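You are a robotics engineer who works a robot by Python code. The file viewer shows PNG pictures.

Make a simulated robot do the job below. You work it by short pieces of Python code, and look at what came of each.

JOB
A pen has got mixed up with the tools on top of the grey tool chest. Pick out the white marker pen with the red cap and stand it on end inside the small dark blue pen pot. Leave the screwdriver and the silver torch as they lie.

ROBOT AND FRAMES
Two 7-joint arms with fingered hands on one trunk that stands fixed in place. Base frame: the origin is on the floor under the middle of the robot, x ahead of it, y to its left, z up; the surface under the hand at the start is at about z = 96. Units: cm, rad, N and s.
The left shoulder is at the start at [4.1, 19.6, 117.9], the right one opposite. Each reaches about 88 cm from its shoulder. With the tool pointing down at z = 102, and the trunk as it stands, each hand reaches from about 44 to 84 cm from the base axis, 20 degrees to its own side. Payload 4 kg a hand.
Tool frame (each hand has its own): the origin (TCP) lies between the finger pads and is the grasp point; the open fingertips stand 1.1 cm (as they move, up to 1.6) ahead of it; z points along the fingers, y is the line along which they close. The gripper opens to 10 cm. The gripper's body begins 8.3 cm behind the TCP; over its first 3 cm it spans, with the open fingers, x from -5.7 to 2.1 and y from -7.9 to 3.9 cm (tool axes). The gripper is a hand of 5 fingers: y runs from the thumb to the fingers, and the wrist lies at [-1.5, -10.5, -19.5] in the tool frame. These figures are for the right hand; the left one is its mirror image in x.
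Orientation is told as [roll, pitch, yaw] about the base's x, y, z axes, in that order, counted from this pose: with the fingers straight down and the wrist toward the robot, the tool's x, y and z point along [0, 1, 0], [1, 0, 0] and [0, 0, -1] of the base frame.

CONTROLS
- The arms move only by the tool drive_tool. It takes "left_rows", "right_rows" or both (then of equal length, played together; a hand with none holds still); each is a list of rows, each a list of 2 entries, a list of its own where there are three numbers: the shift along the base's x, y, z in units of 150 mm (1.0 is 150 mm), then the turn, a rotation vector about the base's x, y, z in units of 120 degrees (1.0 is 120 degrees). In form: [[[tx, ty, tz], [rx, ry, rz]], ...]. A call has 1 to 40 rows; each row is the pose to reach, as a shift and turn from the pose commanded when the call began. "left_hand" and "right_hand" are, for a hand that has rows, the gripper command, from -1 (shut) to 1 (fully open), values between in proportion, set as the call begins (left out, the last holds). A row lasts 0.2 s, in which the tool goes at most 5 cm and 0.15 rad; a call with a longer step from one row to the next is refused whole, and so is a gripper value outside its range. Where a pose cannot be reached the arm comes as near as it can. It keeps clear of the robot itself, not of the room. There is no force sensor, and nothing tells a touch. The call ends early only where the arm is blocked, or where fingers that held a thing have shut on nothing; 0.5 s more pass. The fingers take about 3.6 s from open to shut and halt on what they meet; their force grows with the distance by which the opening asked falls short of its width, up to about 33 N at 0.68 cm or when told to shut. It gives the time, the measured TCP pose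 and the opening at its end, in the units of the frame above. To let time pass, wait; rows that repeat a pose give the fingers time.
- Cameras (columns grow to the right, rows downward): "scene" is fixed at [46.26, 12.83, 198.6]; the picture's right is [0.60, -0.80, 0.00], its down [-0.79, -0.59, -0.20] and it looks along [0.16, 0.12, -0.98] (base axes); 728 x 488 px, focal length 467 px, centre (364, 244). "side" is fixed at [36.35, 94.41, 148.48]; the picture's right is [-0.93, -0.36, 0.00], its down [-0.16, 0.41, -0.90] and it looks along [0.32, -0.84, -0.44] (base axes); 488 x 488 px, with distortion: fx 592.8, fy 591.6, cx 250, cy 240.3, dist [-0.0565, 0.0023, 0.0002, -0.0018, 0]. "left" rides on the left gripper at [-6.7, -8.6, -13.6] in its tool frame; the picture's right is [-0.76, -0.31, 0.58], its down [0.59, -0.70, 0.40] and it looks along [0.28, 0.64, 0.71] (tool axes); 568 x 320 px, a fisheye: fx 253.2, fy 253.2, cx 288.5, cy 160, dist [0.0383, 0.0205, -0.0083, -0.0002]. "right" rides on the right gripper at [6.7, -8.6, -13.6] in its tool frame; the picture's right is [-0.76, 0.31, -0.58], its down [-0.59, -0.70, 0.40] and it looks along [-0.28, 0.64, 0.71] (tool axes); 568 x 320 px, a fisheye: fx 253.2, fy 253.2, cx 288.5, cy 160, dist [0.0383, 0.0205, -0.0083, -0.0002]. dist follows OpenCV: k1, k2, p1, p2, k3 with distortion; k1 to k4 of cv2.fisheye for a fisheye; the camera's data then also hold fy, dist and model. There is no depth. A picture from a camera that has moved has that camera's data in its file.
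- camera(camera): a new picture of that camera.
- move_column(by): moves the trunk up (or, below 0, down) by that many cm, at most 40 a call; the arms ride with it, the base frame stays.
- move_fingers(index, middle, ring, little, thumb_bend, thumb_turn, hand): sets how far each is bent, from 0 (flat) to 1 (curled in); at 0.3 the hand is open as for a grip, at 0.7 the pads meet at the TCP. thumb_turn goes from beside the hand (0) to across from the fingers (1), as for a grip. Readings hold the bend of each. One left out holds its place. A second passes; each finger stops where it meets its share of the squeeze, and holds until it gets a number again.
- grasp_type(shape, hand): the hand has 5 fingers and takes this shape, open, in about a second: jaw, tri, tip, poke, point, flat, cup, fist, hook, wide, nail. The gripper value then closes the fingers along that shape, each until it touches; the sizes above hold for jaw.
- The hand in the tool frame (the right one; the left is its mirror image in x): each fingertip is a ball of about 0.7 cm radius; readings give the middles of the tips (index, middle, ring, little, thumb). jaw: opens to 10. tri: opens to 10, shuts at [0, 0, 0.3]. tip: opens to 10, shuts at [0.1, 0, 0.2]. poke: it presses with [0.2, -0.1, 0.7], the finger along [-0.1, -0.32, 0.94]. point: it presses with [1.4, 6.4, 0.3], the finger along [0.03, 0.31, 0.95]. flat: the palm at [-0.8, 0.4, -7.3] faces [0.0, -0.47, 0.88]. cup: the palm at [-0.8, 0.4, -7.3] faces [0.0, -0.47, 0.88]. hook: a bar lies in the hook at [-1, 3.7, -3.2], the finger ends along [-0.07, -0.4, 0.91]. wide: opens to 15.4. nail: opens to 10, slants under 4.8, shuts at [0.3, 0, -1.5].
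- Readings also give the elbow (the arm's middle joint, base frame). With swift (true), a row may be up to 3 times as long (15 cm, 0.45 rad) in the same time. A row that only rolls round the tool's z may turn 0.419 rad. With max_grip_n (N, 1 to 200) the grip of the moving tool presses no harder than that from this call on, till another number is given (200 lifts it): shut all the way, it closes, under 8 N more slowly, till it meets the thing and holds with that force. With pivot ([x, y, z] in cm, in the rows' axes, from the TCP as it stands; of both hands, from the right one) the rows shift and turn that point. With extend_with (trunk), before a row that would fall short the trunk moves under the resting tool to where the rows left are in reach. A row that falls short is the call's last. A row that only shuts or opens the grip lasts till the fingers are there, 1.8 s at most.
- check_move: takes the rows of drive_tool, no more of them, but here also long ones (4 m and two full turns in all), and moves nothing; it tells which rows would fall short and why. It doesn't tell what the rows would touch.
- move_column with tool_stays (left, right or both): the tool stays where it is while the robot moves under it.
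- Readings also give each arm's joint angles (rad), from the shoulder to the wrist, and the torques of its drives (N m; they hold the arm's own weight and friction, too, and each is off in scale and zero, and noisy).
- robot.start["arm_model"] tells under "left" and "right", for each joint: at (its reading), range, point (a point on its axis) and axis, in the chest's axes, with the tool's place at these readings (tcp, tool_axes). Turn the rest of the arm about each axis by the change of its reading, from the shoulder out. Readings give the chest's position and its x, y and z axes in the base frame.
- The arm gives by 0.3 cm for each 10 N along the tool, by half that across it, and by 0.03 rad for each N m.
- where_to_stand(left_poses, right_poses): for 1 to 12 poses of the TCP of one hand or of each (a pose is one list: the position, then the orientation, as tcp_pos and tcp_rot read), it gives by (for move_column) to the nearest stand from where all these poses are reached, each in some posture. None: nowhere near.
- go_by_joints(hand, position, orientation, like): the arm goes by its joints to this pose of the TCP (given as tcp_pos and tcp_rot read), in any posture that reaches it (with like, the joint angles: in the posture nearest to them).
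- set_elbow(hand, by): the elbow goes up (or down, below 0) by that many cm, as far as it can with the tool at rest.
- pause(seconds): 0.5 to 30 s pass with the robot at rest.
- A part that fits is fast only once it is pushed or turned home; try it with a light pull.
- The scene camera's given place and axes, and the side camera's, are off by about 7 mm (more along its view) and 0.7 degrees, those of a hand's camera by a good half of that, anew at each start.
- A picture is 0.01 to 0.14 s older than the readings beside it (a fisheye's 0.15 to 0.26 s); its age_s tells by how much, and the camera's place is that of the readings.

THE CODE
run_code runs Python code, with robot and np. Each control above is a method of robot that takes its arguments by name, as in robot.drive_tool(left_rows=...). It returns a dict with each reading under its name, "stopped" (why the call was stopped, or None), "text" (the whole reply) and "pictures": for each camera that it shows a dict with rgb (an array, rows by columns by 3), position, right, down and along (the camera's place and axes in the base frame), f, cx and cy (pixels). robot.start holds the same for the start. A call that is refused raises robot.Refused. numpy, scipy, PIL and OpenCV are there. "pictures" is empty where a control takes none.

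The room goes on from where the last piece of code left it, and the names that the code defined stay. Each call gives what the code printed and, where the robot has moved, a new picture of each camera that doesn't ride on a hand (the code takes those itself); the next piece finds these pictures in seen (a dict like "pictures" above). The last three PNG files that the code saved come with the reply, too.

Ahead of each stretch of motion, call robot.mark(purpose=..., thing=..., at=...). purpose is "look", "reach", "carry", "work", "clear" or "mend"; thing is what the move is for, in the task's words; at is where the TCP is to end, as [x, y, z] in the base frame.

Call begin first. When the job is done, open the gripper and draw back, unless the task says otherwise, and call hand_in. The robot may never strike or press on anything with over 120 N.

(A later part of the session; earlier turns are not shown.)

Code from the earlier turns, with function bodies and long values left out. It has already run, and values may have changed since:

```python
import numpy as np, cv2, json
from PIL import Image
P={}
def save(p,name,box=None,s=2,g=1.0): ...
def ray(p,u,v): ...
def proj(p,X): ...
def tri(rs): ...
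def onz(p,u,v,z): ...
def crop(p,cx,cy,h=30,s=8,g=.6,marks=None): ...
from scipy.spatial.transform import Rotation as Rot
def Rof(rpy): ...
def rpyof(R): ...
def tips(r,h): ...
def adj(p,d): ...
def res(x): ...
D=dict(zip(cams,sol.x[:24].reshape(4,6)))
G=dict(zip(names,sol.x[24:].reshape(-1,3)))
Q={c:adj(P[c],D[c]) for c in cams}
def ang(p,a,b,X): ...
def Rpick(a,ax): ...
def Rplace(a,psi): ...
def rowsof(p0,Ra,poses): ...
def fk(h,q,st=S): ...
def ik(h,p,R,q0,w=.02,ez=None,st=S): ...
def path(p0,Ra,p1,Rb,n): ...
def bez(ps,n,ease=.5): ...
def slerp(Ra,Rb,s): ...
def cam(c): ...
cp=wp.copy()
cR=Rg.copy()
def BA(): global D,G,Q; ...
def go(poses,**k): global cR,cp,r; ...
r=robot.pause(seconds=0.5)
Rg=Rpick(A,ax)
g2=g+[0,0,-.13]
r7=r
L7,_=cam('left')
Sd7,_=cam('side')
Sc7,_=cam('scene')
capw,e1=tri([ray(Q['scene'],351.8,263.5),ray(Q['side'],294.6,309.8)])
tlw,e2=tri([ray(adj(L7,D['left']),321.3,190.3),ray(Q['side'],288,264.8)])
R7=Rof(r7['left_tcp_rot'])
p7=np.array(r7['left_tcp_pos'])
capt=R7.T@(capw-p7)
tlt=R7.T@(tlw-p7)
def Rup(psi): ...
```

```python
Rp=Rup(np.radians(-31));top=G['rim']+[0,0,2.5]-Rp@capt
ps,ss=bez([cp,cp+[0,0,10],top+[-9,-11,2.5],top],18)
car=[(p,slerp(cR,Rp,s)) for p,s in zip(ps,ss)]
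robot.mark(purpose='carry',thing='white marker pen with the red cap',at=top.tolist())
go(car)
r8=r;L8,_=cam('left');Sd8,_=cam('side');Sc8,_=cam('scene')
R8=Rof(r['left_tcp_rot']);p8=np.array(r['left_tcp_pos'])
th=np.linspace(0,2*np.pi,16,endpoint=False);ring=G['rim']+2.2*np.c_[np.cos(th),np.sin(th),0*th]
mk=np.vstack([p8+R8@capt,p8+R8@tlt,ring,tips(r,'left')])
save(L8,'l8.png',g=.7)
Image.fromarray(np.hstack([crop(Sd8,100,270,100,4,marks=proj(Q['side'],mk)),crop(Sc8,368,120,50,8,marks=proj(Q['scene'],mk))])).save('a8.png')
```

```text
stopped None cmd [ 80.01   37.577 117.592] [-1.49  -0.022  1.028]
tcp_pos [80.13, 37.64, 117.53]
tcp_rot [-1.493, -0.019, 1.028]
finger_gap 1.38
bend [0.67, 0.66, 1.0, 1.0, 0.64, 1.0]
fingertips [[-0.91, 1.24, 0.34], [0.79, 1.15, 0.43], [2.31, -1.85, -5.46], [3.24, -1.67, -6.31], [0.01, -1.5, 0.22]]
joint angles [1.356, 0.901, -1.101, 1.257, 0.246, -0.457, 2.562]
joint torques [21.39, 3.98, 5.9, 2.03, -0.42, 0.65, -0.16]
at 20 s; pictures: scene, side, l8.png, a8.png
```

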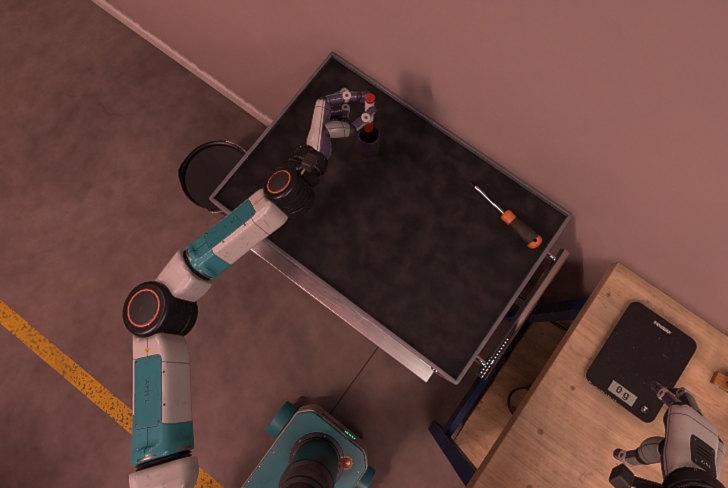

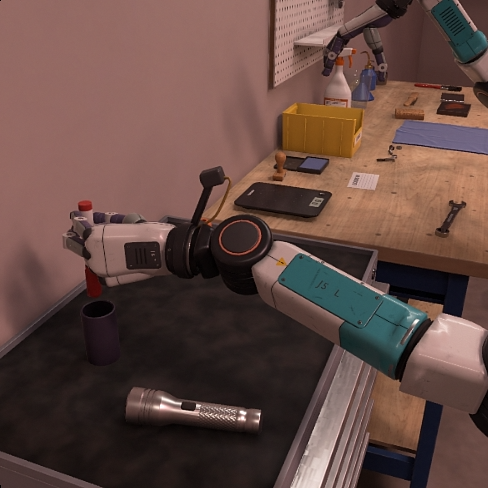

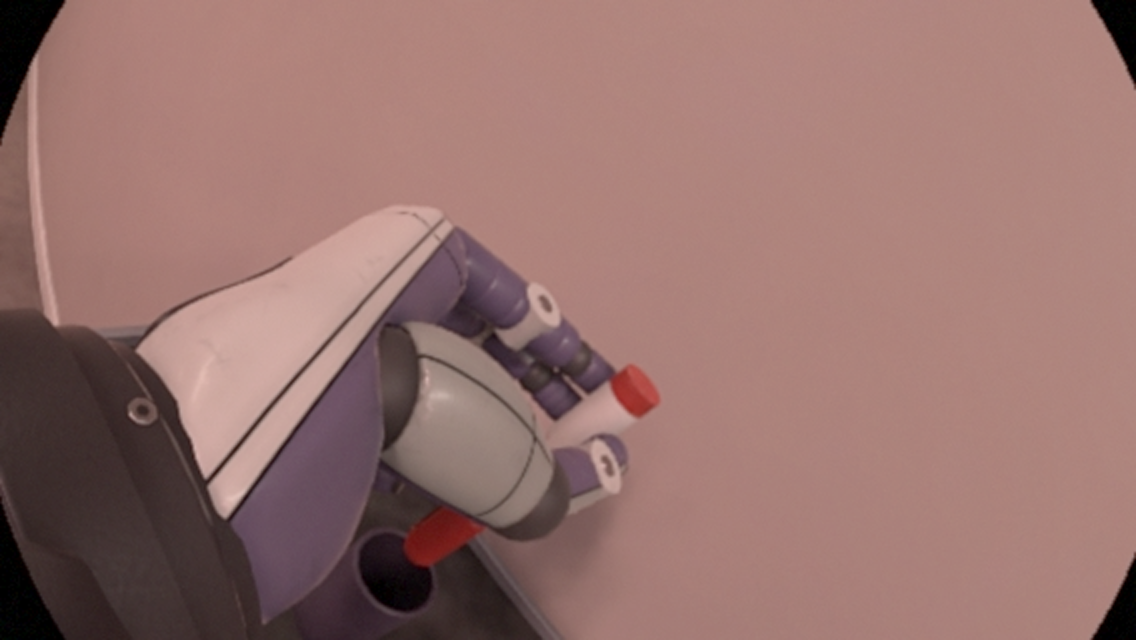

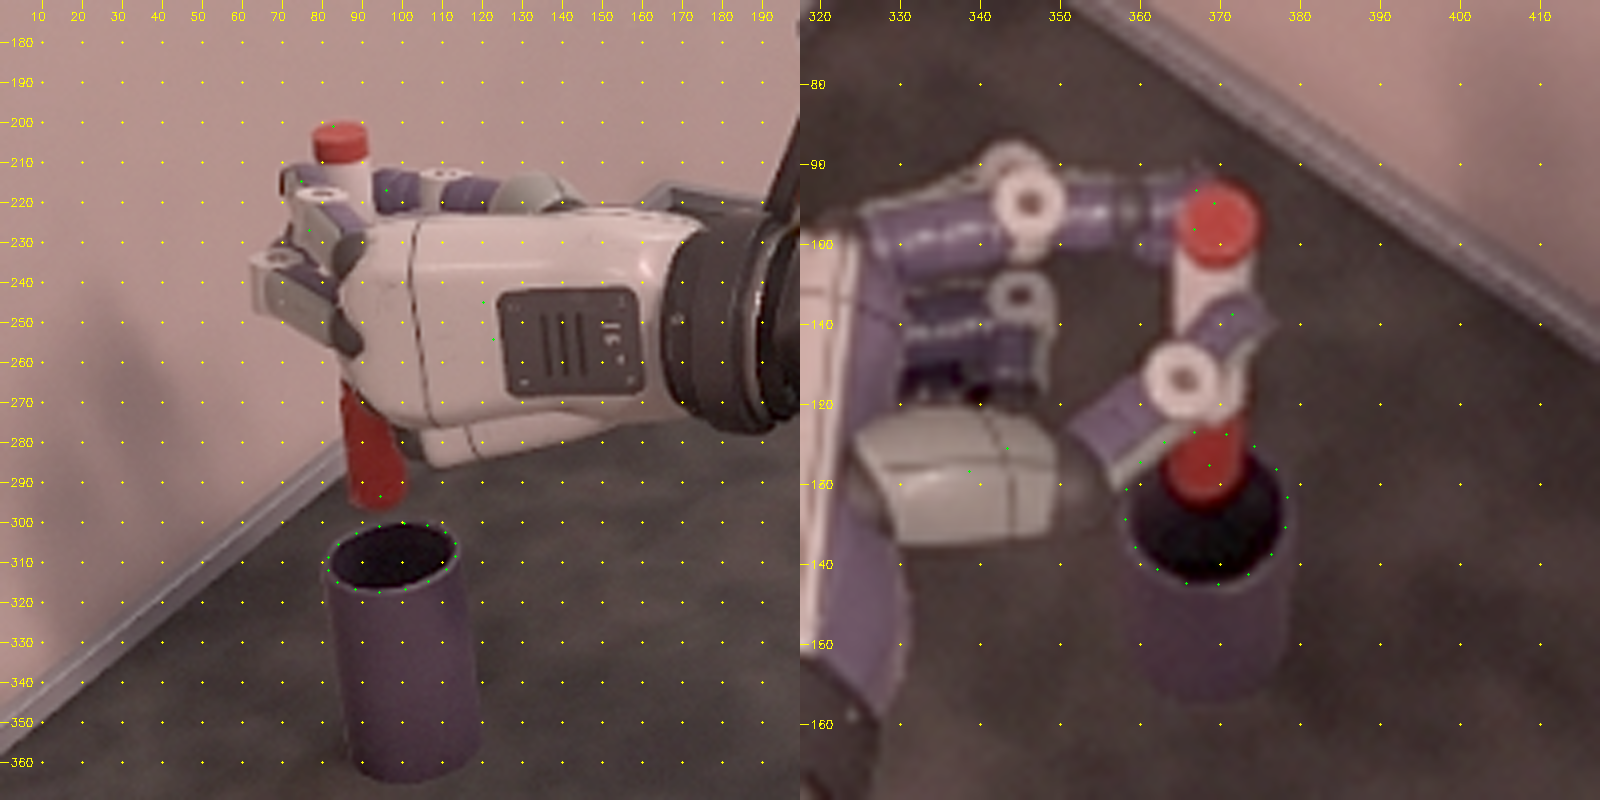

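```python
c8,e=tri([ray(Q['scene'],367.8,127.6),ray(Q['side'],94.2,293.3)]);t8,e2=tri([ray(Q['scene'],369.6,97.8),ray(Q['side'],84.5,202.6)]);print(c8,e,t8,e2,G['rim'])
off=np.r_[(G['rim']-(.7*c8+.3*t8))[:2],0];print(off)
end=cp+off+[0,0,96.5-c8[2]]
ps,ss=bez([cp,cp+off+[0,0,-1],end],10)
robot.mark(purpose='carry',thing='white marker pen into the dark blue pen pot',at=end.tolist())
go([(p,Rp) for p in ps])
r9=r;L9,_=cam('left');Sd9,_=cam('side');Sc9,_=cam('scene')
R9=Rof(r['left_tcp_rot']);p9=np.array(r['left_tcp_pos'])
mk=np.vstack([p9+R9@capt,p9+R9@tlt,ring,tips(r,'left')])
save(L9,'l9.png',g=.7)
Image.fromarray(np.hstack([crop(Sd9,110,310,80,5,marks=proj(Q['side'],mk)),crop(Sc9,368,130,40,10,marks=proj(Q['scene'],mk))])).save('a9.png')
```

```text
[ 80.317  37.526 106.442] [0.06, 0.06] [ 80.221  37.219 119.717] [0.11, 0.11] [ 80.283  37.361 103.877]
[-0.005 -0.073  0.   ]
stopped None cmd [ 80.005  37.504 107.649] [-1.49  -0.022  1.028]
tcp_pos [79.94, 37.55, 107.72]
tcp_rot [-1.493, -0.019, 1.028]
finger_gap 1.38
bend [0.67, 0.66, 1.0, 1.0, 0.64, 1.0]
fingertips [[-0.91, 1.24, 0.34], [0.79, 1.15, 0.43], [2.31, -1.85, -5.46], [3.24, -1.67, -6.31], [0.01, -1.5, 0.22]]
joint angles [1.026, 0.791, -0.777, 1.203, 0.002, -0.361, 2.553]
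joint torques [20.99, 8.13, 5.69, 3.87, -0.33, 0.59, -0.15]
at 22 s; pictures: scene, side, l9.png, a9.png
```

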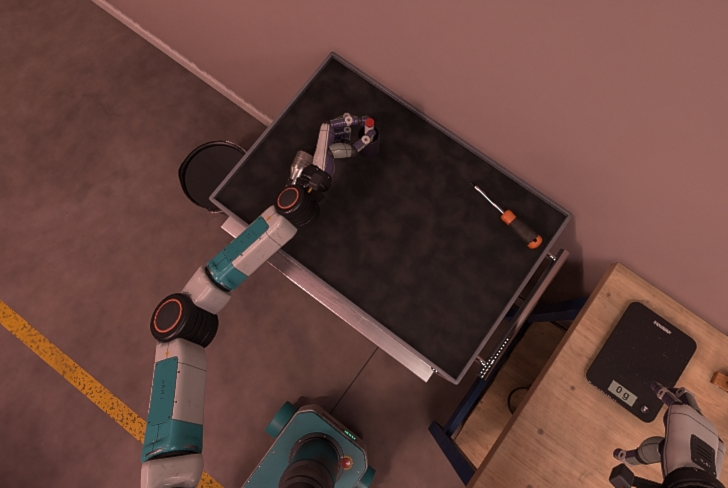

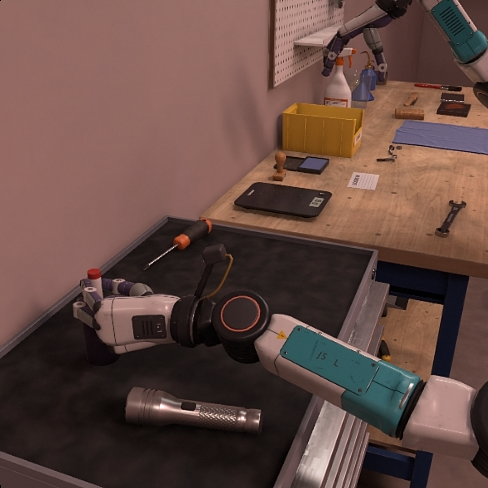

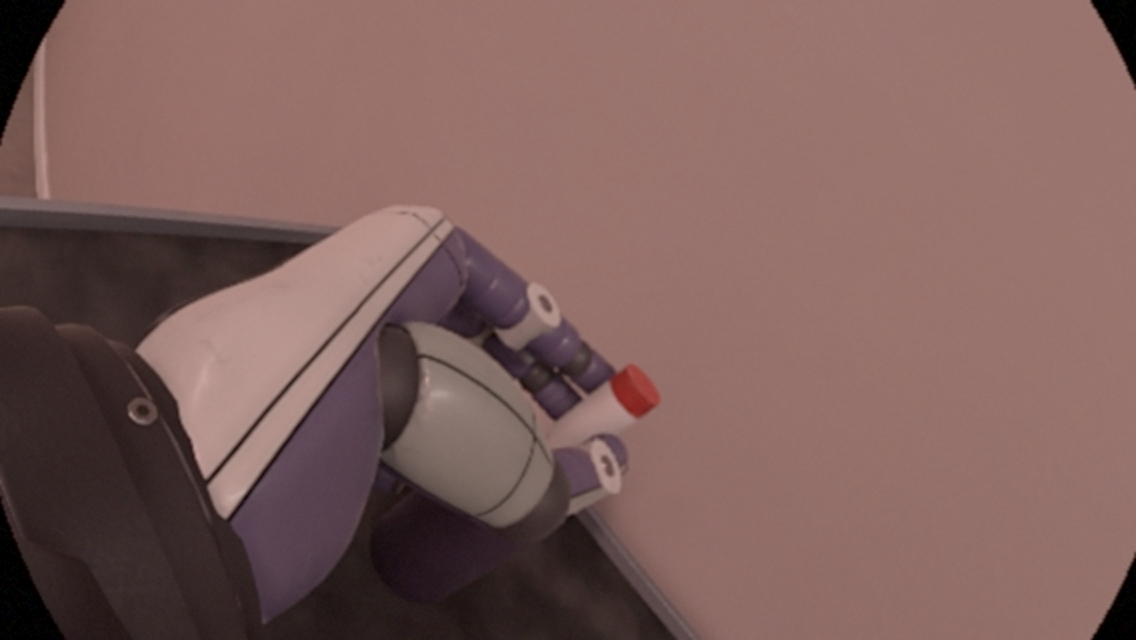

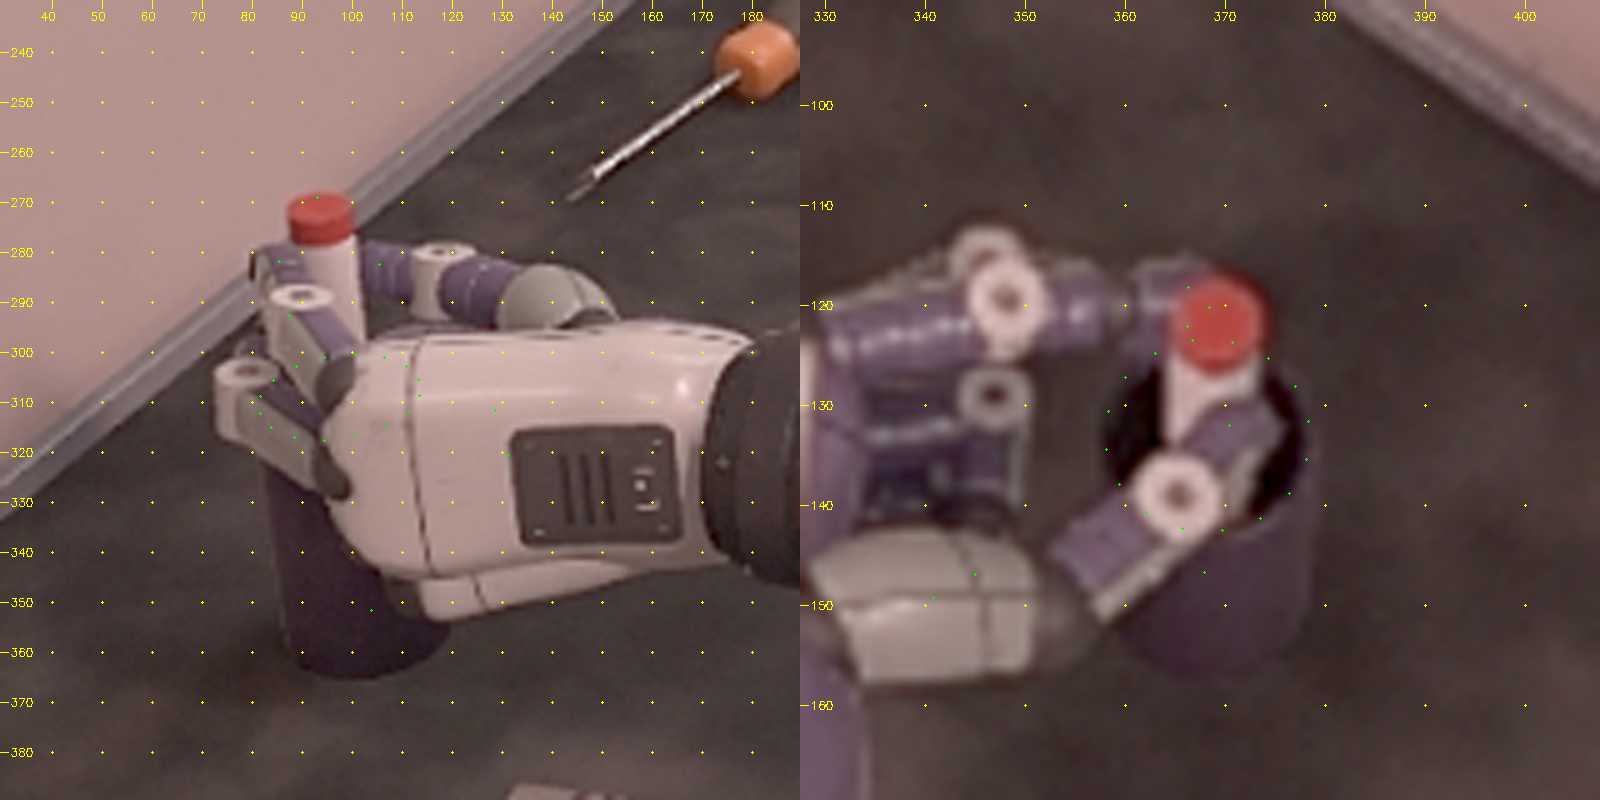

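```python
e2=cp+[0,0,-.2]
robot.mark(purpose='clear',thing='white marker pen in the pen pot',at=e2.tolist())
go([(e2,Rp)]*6,left_hand=1)
L10,_=cam('left');Sd10,_=cam('side');Sc10,_=cam('scene')
save(L10,'l10.png',g=.7)
Image.fromarray(np.hstack([crop(Sd10,110,310,80,5,marks=proj(Q['side'],ring)),crop(Sc10,360,130,40,10,marks=proj(Q['scene'],ring))])).save('a10.png')
```

```text
stopped None cmd [ 80.005  37.504 107.449] [-1.49  -0.022  1.028]
tcp_pos [80.09, 37.44, 107.54]
tcp_rot [-1.493, -0.019, 1.028]
finger_gap 6.76
bend [0.41, 0.43, 0.94, 0.97, 0.43, 1.0]
fingertips [[-0.9, 4.32, 0.46], [0.87, 4.06, 0.5], [2.44, -1.73, -4.21], [3.3, -1.59, -5.05], [0.05, -4.1, 0.31]]
joint angles [1.023, 0.787, -0.773, 1.199, -0.003, -0.36, 2.555]
joint torques [20.93, 7.81, 5.65, 3.9, -0.5, 0.74, -0.21]
at 24 s; pictures: scene, side, l10.png, a10.png
```

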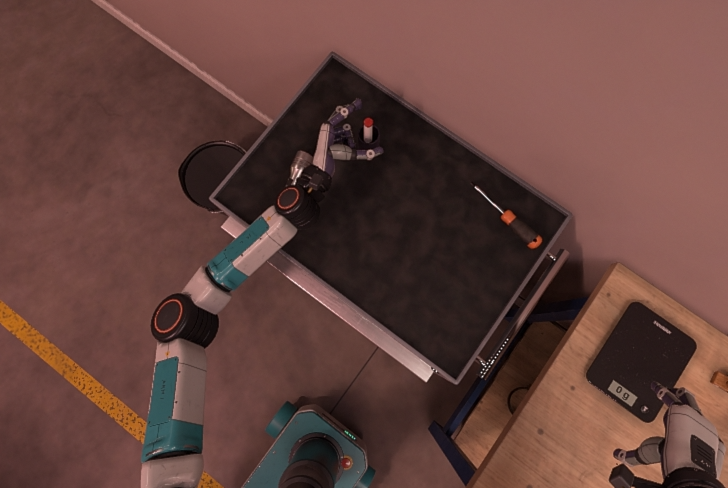

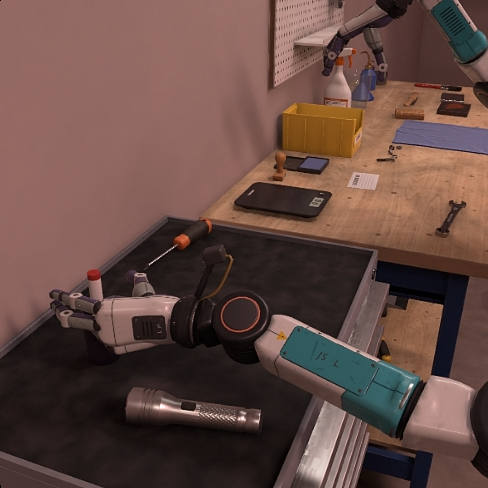

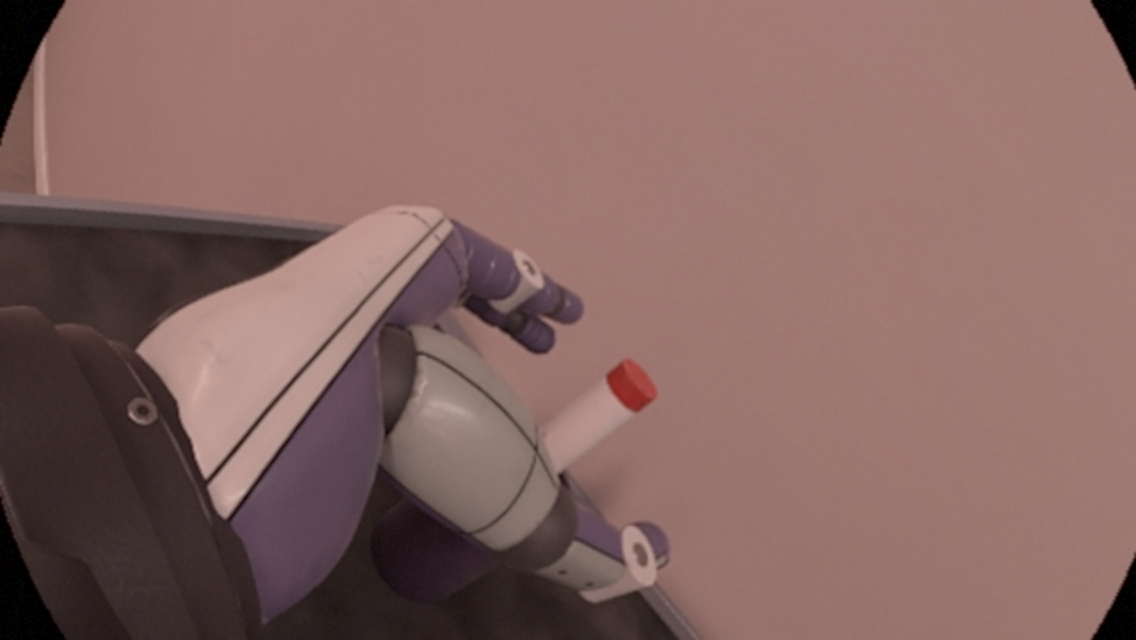

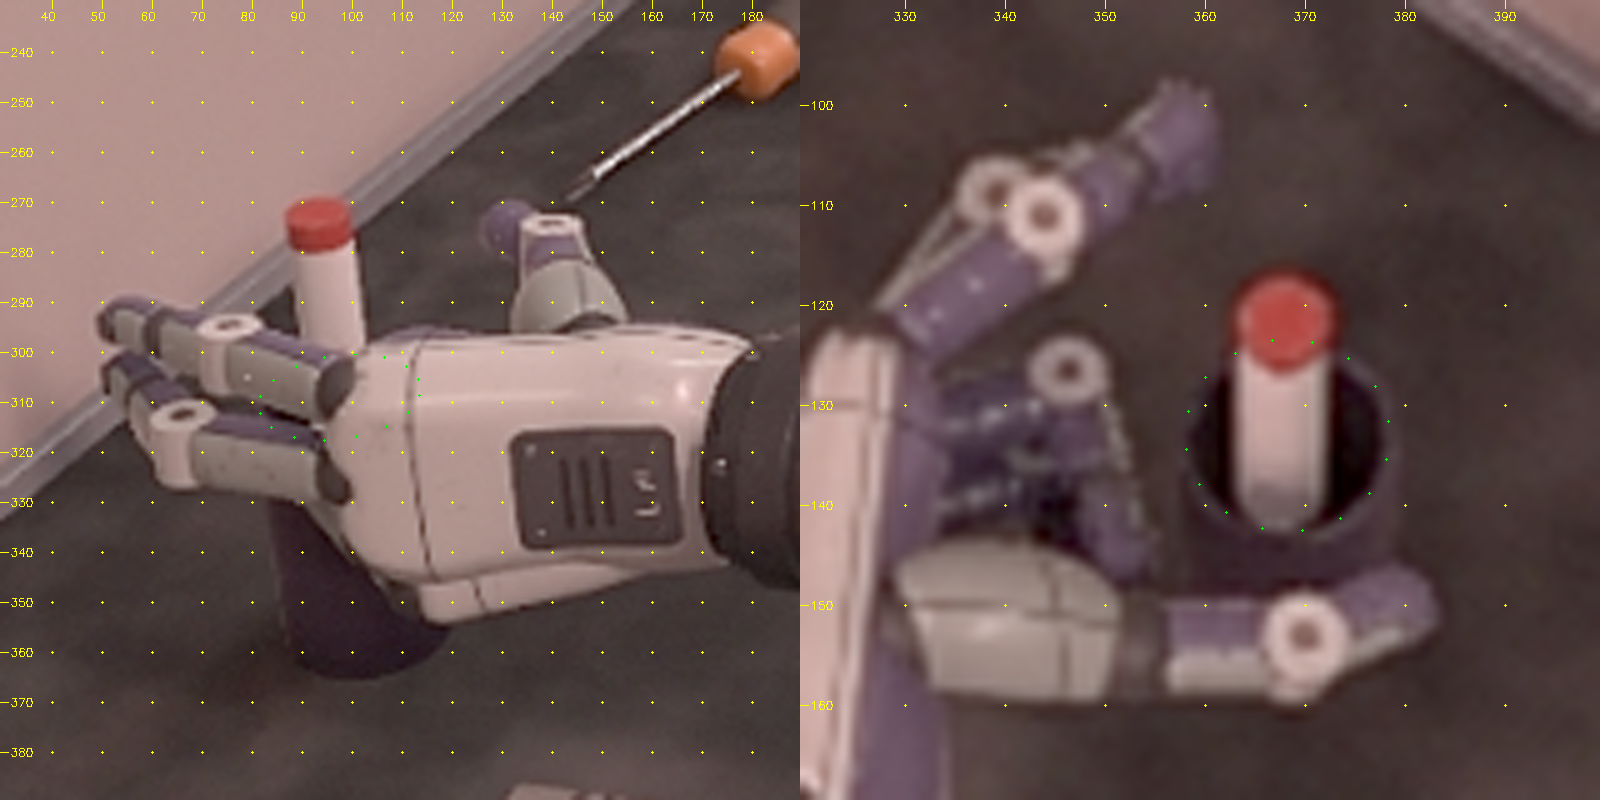

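```python
b=-np.r_[Rp[:2,2],0];b/=np.linalg.norm(b)
out=cp+b*13+[0,0,14]
ps,ss=bez([cp,cp+b*8+[0,0,3],out],9)
poses=[(p,Rp) for p in ps]
ck=robot.check_move(left_rows=rowsof(cp,cR,poses))['text'];print(ck)
if ck.startswith('every row'):
    robot.mark(purpose='clear',thing='white marker pen in the pen pot',at=out.tolist())
    go(poses)
Sd11,_=cam('side');Sc11,_=cam('scene')
Image.fromarray(np.hstack([crop(Sd11,110,320,80,5,marks=proj(Q['side'],ring)),crop(Sc11,368,130,40,10,marks=proj(Q['scene'],ring))])).save('a11.png')
Image.fromarray(np.hstack([np.clip(3*np.abs(Sc11['rgb'].astype(int)-P['scene']['rgb']),0,255),np.clip(3*np.abs(Sd11['rgb'].astype(int)-P['side']['rgb']),0,255)]).astype(np.uint8)).save('b11.png')
```

```text
every row is in reach
left fingertips at the last pose, as now bent (base frame): [[71.8, 48.9, 122.5], [72.1, 48.9, 120.6], [64.4, 45.0, 119.3], [63.7, 45.6, 118.5], [66.2, 39.2, 121.3]]
stopped None cmd [ 68.862  44.199 121.449] [-1.49  -0.022  1.028]
tcp_pos [68.81, 44.25, 121.41]
tcp_rot [-1.49, -0.02, 1.03]
finger_gap 10.0
bend [0.3, 0.3, 0.93, 0.96, 0.27, 0.98]
fingertips [[-0.93, 5.48, 0.03], [0.9, 5.58, 0.37], [2.4, -1.69, -3.98], [3.37, -1.61, -4.9], [0.02, -5.88, 0.24]]
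joint angles [1.141, 1.253, -0.84, 1.628, 0.483, -0.51, 2.41]
joint torques [15.46, 8.05, 7.25, 1.0, -0.46, 0.78, -0.23]
at 26 s; pictures: scene, side, a11.png, b11.png
```

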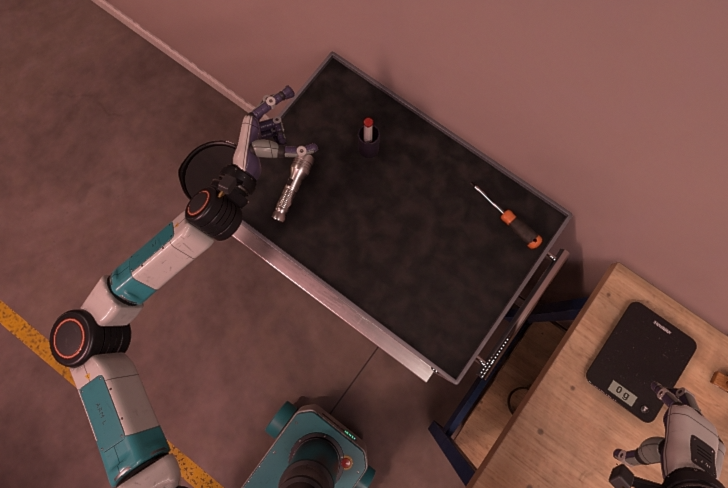

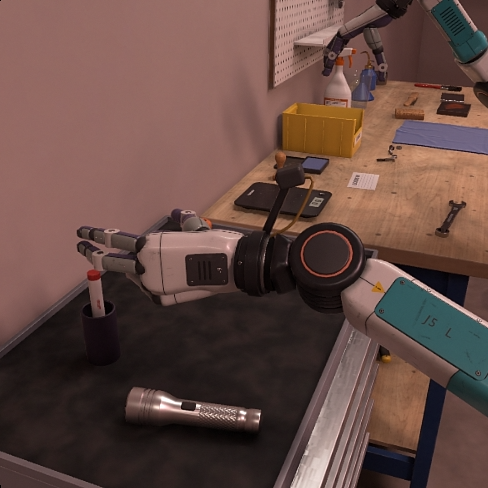

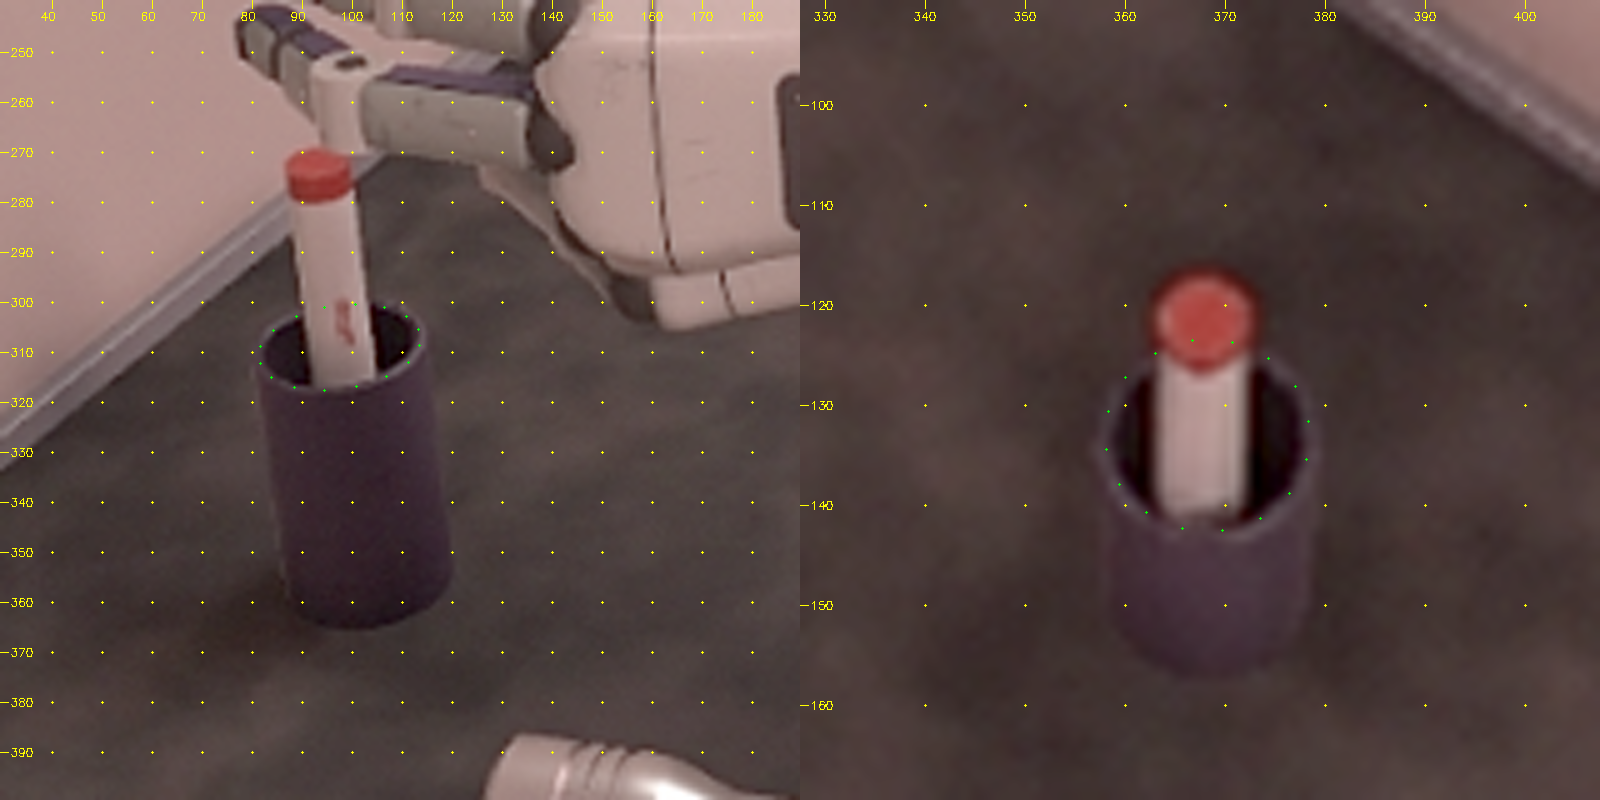

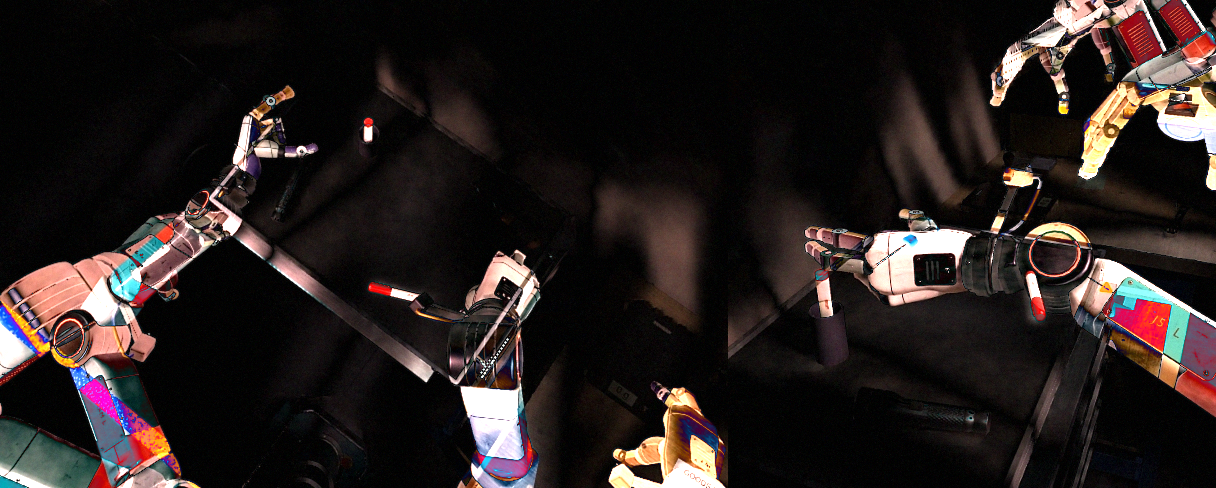

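Request:
hand_in()

```text
Handed in.
```

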